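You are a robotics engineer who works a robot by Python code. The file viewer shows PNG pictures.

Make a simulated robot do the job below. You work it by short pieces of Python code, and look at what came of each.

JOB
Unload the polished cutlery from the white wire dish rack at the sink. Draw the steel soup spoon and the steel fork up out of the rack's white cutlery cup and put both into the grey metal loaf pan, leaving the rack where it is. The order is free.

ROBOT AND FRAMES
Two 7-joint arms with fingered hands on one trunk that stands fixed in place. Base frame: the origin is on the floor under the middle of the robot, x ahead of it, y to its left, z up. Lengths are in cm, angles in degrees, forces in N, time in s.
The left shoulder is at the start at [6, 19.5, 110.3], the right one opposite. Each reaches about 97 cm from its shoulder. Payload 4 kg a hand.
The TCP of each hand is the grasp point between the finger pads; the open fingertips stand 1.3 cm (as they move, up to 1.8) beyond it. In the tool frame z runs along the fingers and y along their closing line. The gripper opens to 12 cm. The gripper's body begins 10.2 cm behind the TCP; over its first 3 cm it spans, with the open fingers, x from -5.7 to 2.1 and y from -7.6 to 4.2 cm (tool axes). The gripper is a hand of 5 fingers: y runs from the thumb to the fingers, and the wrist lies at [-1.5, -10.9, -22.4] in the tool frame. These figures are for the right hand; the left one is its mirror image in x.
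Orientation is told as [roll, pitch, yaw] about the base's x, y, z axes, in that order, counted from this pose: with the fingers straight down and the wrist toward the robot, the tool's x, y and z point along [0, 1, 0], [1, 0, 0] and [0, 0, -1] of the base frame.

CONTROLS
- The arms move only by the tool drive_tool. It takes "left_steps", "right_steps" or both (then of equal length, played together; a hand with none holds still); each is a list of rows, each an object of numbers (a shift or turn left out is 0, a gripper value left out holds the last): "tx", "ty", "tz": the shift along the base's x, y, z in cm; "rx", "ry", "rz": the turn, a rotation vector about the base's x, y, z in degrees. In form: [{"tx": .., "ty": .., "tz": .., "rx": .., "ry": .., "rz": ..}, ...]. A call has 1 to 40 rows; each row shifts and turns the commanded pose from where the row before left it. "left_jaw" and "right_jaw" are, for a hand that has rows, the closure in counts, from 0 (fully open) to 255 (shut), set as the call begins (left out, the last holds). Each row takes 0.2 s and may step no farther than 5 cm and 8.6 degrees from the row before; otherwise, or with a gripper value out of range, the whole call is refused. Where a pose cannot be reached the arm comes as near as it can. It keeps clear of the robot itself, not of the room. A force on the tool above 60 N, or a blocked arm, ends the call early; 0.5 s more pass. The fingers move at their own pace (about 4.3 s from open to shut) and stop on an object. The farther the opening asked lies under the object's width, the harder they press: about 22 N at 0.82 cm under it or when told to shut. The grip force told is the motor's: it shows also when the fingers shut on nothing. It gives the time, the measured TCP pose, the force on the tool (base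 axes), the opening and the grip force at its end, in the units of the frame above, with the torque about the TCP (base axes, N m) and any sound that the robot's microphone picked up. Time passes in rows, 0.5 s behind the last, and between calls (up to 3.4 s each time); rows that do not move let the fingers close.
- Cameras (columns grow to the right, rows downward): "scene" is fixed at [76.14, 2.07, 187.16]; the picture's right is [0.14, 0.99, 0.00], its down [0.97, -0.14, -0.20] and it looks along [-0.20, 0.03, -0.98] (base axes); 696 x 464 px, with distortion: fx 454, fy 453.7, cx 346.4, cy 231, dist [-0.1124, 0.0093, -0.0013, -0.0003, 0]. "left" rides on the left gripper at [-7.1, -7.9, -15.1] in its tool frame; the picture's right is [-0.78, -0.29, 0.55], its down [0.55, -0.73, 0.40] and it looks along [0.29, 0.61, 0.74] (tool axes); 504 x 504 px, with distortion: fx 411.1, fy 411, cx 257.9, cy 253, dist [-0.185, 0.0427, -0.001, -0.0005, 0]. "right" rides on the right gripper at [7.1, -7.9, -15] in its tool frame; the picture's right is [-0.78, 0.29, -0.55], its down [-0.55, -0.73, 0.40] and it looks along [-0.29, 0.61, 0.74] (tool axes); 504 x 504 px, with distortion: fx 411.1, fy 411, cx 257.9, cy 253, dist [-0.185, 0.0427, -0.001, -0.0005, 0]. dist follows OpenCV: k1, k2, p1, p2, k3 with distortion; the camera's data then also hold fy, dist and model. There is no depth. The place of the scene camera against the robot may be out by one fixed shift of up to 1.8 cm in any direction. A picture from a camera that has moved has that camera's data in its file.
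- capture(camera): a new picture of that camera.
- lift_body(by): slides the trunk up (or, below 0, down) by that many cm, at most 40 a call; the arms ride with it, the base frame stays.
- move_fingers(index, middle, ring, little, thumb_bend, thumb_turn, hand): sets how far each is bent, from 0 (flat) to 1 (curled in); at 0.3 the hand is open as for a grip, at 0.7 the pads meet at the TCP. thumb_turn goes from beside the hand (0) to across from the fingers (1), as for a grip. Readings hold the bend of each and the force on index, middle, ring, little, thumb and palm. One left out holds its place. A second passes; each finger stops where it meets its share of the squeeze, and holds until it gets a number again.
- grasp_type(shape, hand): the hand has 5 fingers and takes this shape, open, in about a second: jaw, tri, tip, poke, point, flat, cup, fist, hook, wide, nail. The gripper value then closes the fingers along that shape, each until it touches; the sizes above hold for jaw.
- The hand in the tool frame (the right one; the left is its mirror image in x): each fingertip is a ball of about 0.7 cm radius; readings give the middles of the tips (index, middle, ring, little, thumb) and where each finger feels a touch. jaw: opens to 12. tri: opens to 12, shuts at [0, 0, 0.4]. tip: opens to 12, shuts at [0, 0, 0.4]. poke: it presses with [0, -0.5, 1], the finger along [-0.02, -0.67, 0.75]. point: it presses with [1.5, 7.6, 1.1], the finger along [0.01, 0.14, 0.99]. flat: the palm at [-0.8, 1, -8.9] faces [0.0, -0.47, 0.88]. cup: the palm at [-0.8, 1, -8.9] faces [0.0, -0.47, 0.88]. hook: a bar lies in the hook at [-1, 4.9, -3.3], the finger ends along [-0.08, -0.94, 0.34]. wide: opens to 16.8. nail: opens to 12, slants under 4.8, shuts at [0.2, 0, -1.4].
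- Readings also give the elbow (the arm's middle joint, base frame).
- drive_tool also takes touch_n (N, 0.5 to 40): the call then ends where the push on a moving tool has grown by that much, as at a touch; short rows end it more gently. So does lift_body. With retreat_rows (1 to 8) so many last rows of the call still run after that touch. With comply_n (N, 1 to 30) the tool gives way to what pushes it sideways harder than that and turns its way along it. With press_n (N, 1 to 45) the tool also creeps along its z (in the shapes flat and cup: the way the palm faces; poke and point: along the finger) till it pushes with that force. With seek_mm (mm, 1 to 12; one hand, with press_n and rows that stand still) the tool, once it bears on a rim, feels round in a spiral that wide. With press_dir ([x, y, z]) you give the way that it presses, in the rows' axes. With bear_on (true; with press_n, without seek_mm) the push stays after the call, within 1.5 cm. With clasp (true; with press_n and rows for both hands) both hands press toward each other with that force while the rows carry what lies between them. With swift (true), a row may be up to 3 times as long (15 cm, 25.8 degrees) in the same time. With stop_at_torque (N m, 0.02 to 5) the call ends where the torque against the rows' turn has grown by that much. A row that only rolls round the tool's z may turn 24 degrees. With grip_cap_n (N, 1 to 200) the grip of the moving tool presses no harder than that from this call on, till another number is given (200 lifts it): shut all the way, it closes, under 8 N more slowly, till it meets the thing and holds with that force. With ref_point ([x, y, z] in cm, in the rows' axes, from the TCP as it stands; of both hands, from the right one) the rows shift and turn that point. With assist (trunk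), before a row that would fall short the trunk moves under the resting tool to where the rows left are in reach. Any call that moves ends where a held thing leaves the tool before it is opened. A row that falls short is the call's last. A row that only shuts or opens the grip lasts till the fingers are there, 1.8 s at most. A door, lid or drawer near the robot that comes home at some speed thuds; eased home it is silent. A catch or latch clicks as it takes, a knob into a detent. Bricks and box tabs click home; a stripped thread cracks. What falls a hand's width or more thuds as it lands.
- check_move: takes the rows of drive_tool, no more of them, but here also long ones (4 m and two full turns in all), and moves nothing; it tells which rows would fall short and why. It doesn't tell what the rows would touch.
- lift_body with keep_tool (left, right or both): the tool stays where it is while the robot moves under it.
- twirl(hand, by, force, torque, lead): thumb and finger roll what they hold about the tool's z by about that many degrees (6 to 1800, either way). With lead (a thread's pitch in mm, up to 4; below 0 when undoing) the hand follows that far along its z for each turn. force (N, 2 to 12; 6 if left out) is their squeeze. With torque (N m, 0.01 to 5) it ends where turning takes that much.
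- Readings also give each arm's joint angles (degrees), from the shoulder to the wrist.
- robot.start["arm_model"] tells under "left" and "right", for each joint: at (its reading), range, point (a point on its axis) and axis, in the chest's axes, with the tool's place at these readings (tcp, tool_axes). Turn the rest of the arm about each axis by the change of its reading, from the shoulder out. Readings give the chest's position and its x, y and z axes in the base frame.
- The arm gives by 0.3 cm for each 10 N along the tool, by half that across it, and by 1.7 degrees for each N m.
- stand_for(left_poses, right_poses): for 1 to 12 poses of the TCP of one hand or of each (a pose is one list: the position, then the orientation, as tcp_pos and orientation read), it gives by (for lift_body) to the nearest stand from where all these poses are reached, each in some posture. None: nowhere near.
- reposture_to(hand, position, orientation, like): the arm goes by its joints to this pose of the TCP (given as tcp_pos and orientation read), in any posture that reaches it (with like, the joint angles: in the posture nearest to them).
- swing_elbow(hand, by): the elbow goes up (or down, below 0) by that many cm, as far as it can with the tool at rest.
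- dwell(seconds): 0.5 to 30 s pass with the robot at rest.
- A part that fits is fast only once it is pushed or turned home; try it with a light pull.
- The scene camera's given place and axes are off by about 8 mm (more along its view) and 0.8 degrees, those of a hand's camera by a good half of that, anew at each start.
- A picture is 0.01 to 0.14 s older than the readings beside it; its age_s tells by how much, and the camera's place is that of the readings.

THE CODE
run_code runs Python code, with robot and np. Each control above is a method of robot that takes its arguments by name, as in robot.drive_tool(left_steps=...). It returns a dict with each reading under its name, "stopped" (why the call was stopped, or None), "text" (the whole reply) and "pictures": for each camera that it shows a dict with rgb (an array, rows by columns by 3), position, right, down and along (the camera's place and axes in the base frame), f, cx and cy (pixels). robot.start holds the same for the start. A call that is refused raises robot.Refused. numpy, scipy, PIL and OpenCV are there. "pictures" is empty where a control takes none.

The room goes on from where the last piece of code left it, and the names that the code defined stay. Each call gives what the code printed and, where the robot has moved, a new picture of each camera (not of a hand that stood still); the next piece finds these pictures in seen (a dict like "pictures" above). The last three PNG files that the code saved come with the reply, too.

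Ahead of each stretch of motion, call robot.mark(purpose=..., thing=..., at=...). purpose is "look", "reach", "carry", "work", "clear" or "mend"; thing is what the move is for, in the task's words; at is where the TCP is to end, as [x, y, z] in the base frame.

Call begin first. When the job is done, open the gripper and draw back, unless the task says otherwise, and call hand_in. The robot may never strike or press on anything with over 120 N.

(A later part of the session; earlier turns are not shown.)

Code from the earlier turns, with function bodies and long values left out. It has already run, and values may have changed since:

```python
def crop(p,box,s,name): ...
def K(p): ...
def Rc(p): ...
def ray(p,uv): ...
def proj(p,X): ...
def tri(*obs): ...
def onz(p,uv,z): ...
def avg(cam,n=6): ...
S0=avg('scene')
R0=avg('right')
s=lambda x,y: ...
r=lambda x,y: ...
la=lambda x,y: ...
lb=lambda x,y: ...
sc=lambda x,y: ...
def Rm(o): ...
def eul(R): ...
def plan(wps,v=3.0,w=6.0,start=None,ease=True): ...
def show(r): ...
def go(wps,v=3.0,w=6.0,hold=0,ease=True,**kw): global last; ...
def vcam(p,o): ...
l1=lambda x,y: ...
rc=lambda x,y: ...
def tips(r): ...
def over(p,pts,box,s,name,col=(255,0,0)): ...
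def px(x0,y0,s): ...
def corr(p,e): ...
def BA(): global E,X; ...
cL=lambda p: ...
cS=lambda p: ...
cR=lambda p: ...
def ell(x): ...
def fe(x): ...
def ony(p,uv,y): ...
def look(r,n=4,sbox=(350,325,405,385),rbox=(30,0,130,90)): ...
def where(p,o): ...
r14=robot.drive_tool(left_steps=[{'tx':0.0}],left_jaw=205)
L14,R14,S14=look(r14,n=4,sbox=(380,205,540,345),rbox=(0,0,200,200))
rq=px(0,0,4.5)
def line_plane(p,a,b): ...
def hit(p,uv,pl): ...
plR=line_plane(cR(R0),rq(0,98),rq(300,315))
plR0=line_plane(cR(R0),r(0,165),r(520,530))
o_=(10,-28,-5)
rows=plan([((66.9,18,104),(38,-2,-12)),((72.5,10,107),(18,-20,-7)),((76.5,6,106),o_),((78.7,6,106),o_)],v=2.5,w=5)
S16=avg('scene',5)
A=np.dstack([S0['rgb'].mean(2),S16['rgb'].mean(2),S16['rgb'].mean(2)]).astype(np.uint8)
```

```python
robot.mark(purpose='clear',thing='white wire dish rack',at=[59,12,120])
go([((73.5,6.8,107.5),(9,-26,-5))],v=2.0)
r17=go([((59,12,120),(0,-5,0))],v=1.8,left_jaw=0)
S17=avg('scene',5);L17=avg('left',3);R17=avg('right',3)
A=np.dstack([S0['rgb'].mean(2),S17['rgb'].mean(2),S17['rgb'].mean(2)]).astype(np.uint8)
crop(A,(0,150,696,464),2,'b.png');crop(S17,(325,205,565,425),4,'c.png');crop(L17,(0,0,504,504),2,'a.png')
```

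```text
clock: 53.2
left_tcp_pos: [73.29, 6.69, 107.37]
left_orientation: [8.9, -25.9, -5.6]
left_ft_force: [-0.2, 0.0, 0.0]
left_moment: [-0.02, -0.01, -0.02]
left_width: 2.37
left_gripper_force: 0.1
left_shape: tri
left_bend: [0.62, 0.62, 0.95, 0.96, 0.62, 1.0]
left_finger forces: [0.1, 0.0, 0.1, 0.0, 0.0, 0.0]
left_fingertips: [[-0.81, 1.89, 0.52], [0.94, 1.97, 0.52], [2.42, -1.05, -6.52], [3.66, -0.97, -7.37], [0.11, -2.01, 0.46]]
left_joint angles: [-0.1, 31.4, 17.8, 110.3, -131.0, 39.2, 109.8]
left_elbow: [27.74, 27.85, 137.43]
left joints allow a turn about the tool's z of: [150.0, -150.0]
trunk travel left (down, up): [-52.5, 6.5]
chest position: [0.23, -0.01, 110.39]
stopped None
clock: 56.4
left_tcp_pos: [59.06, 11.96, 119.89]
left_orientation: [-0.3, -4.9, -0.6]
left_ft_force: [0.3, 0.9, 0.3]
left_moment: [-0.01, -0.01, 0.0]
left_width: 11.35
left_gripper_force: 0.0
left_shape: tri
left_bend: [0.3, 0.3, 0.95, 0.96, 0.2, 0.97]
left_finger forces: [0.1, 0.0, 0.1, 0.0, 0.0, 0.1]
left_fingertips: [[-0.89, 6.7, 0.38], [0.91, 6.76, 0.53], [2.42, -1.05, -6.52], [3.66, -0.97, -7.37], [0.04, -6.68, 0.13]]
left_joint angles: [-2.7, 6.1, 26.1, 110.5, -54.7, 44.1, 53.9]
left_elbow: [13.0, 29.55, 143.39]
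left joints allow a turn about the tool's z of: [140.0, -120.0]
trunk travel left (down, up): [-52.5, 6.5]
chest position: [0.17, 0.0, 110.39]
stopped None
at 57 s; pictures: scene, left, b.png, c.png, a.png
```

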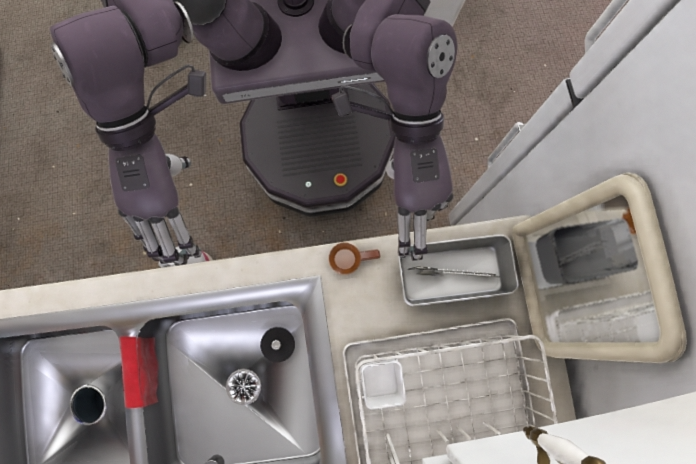

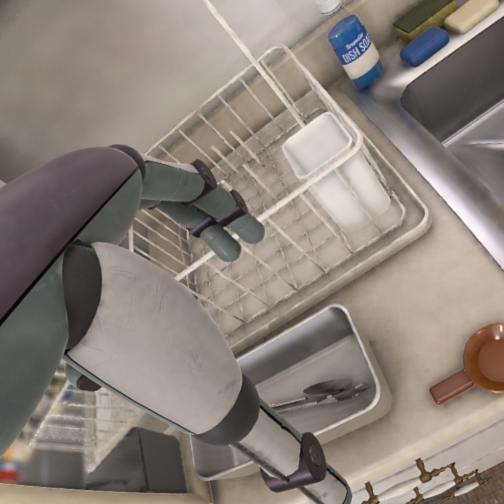

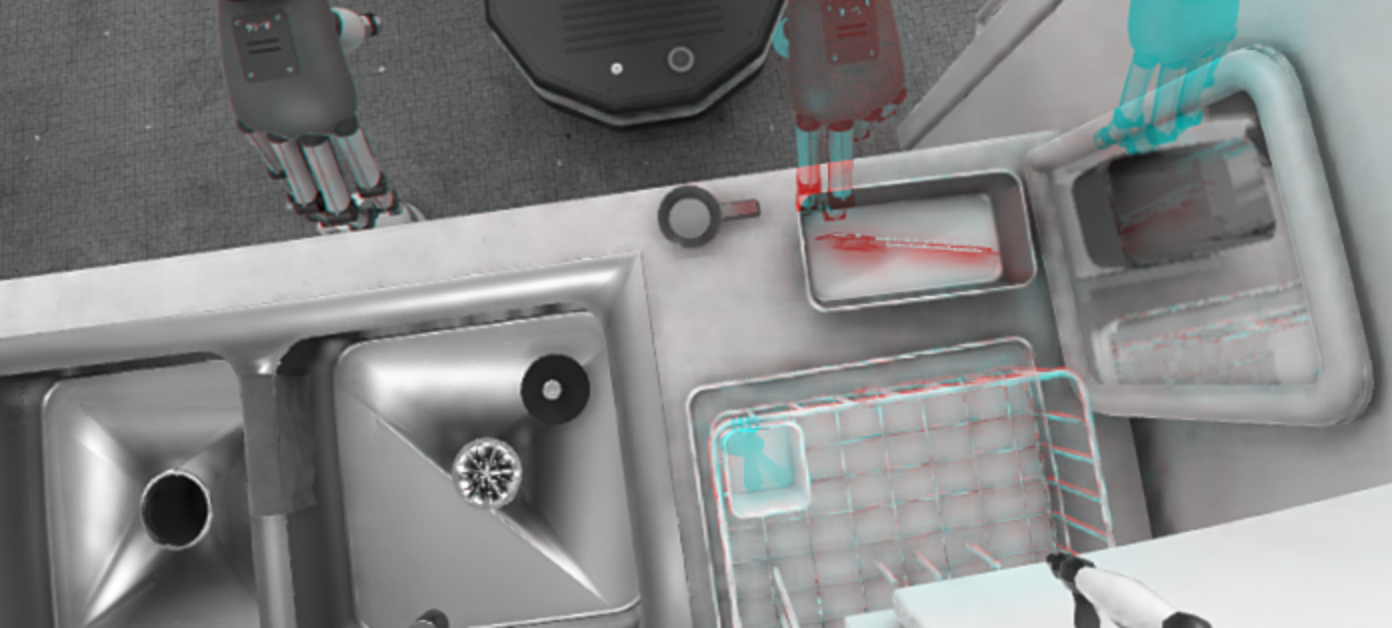

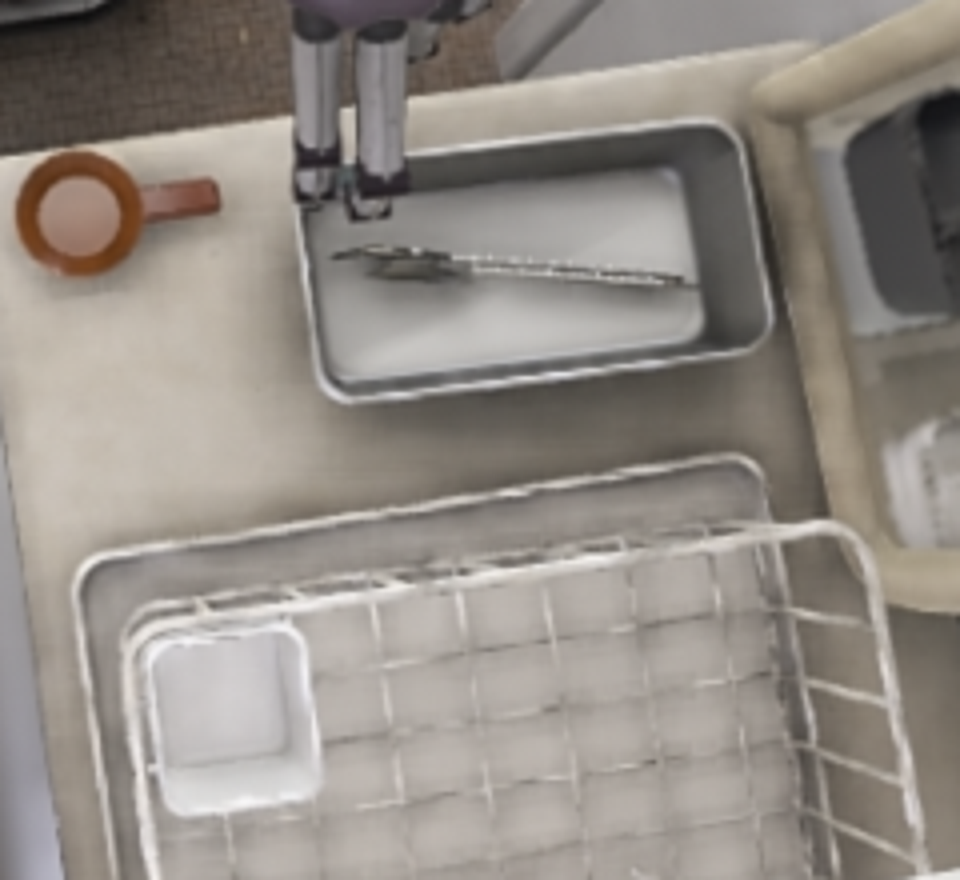

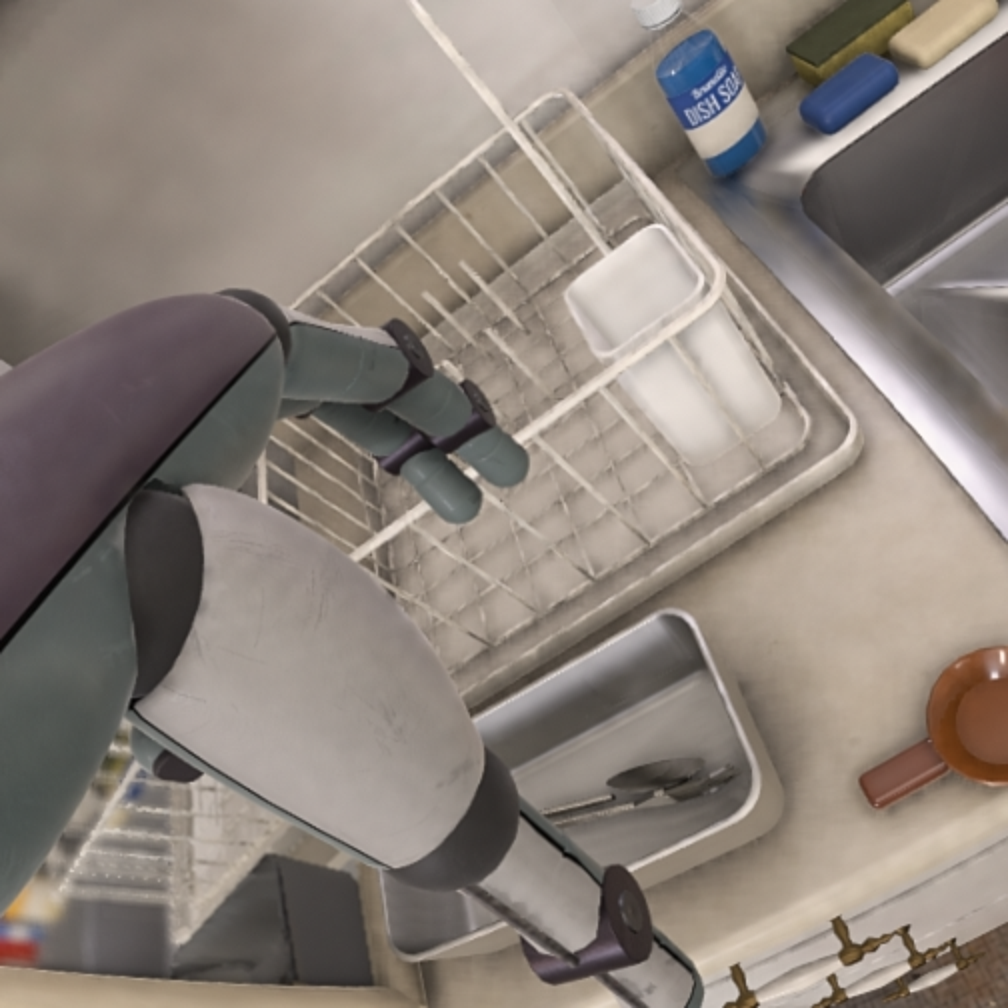

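Request:
hand_in()

```text
Handed in.
```

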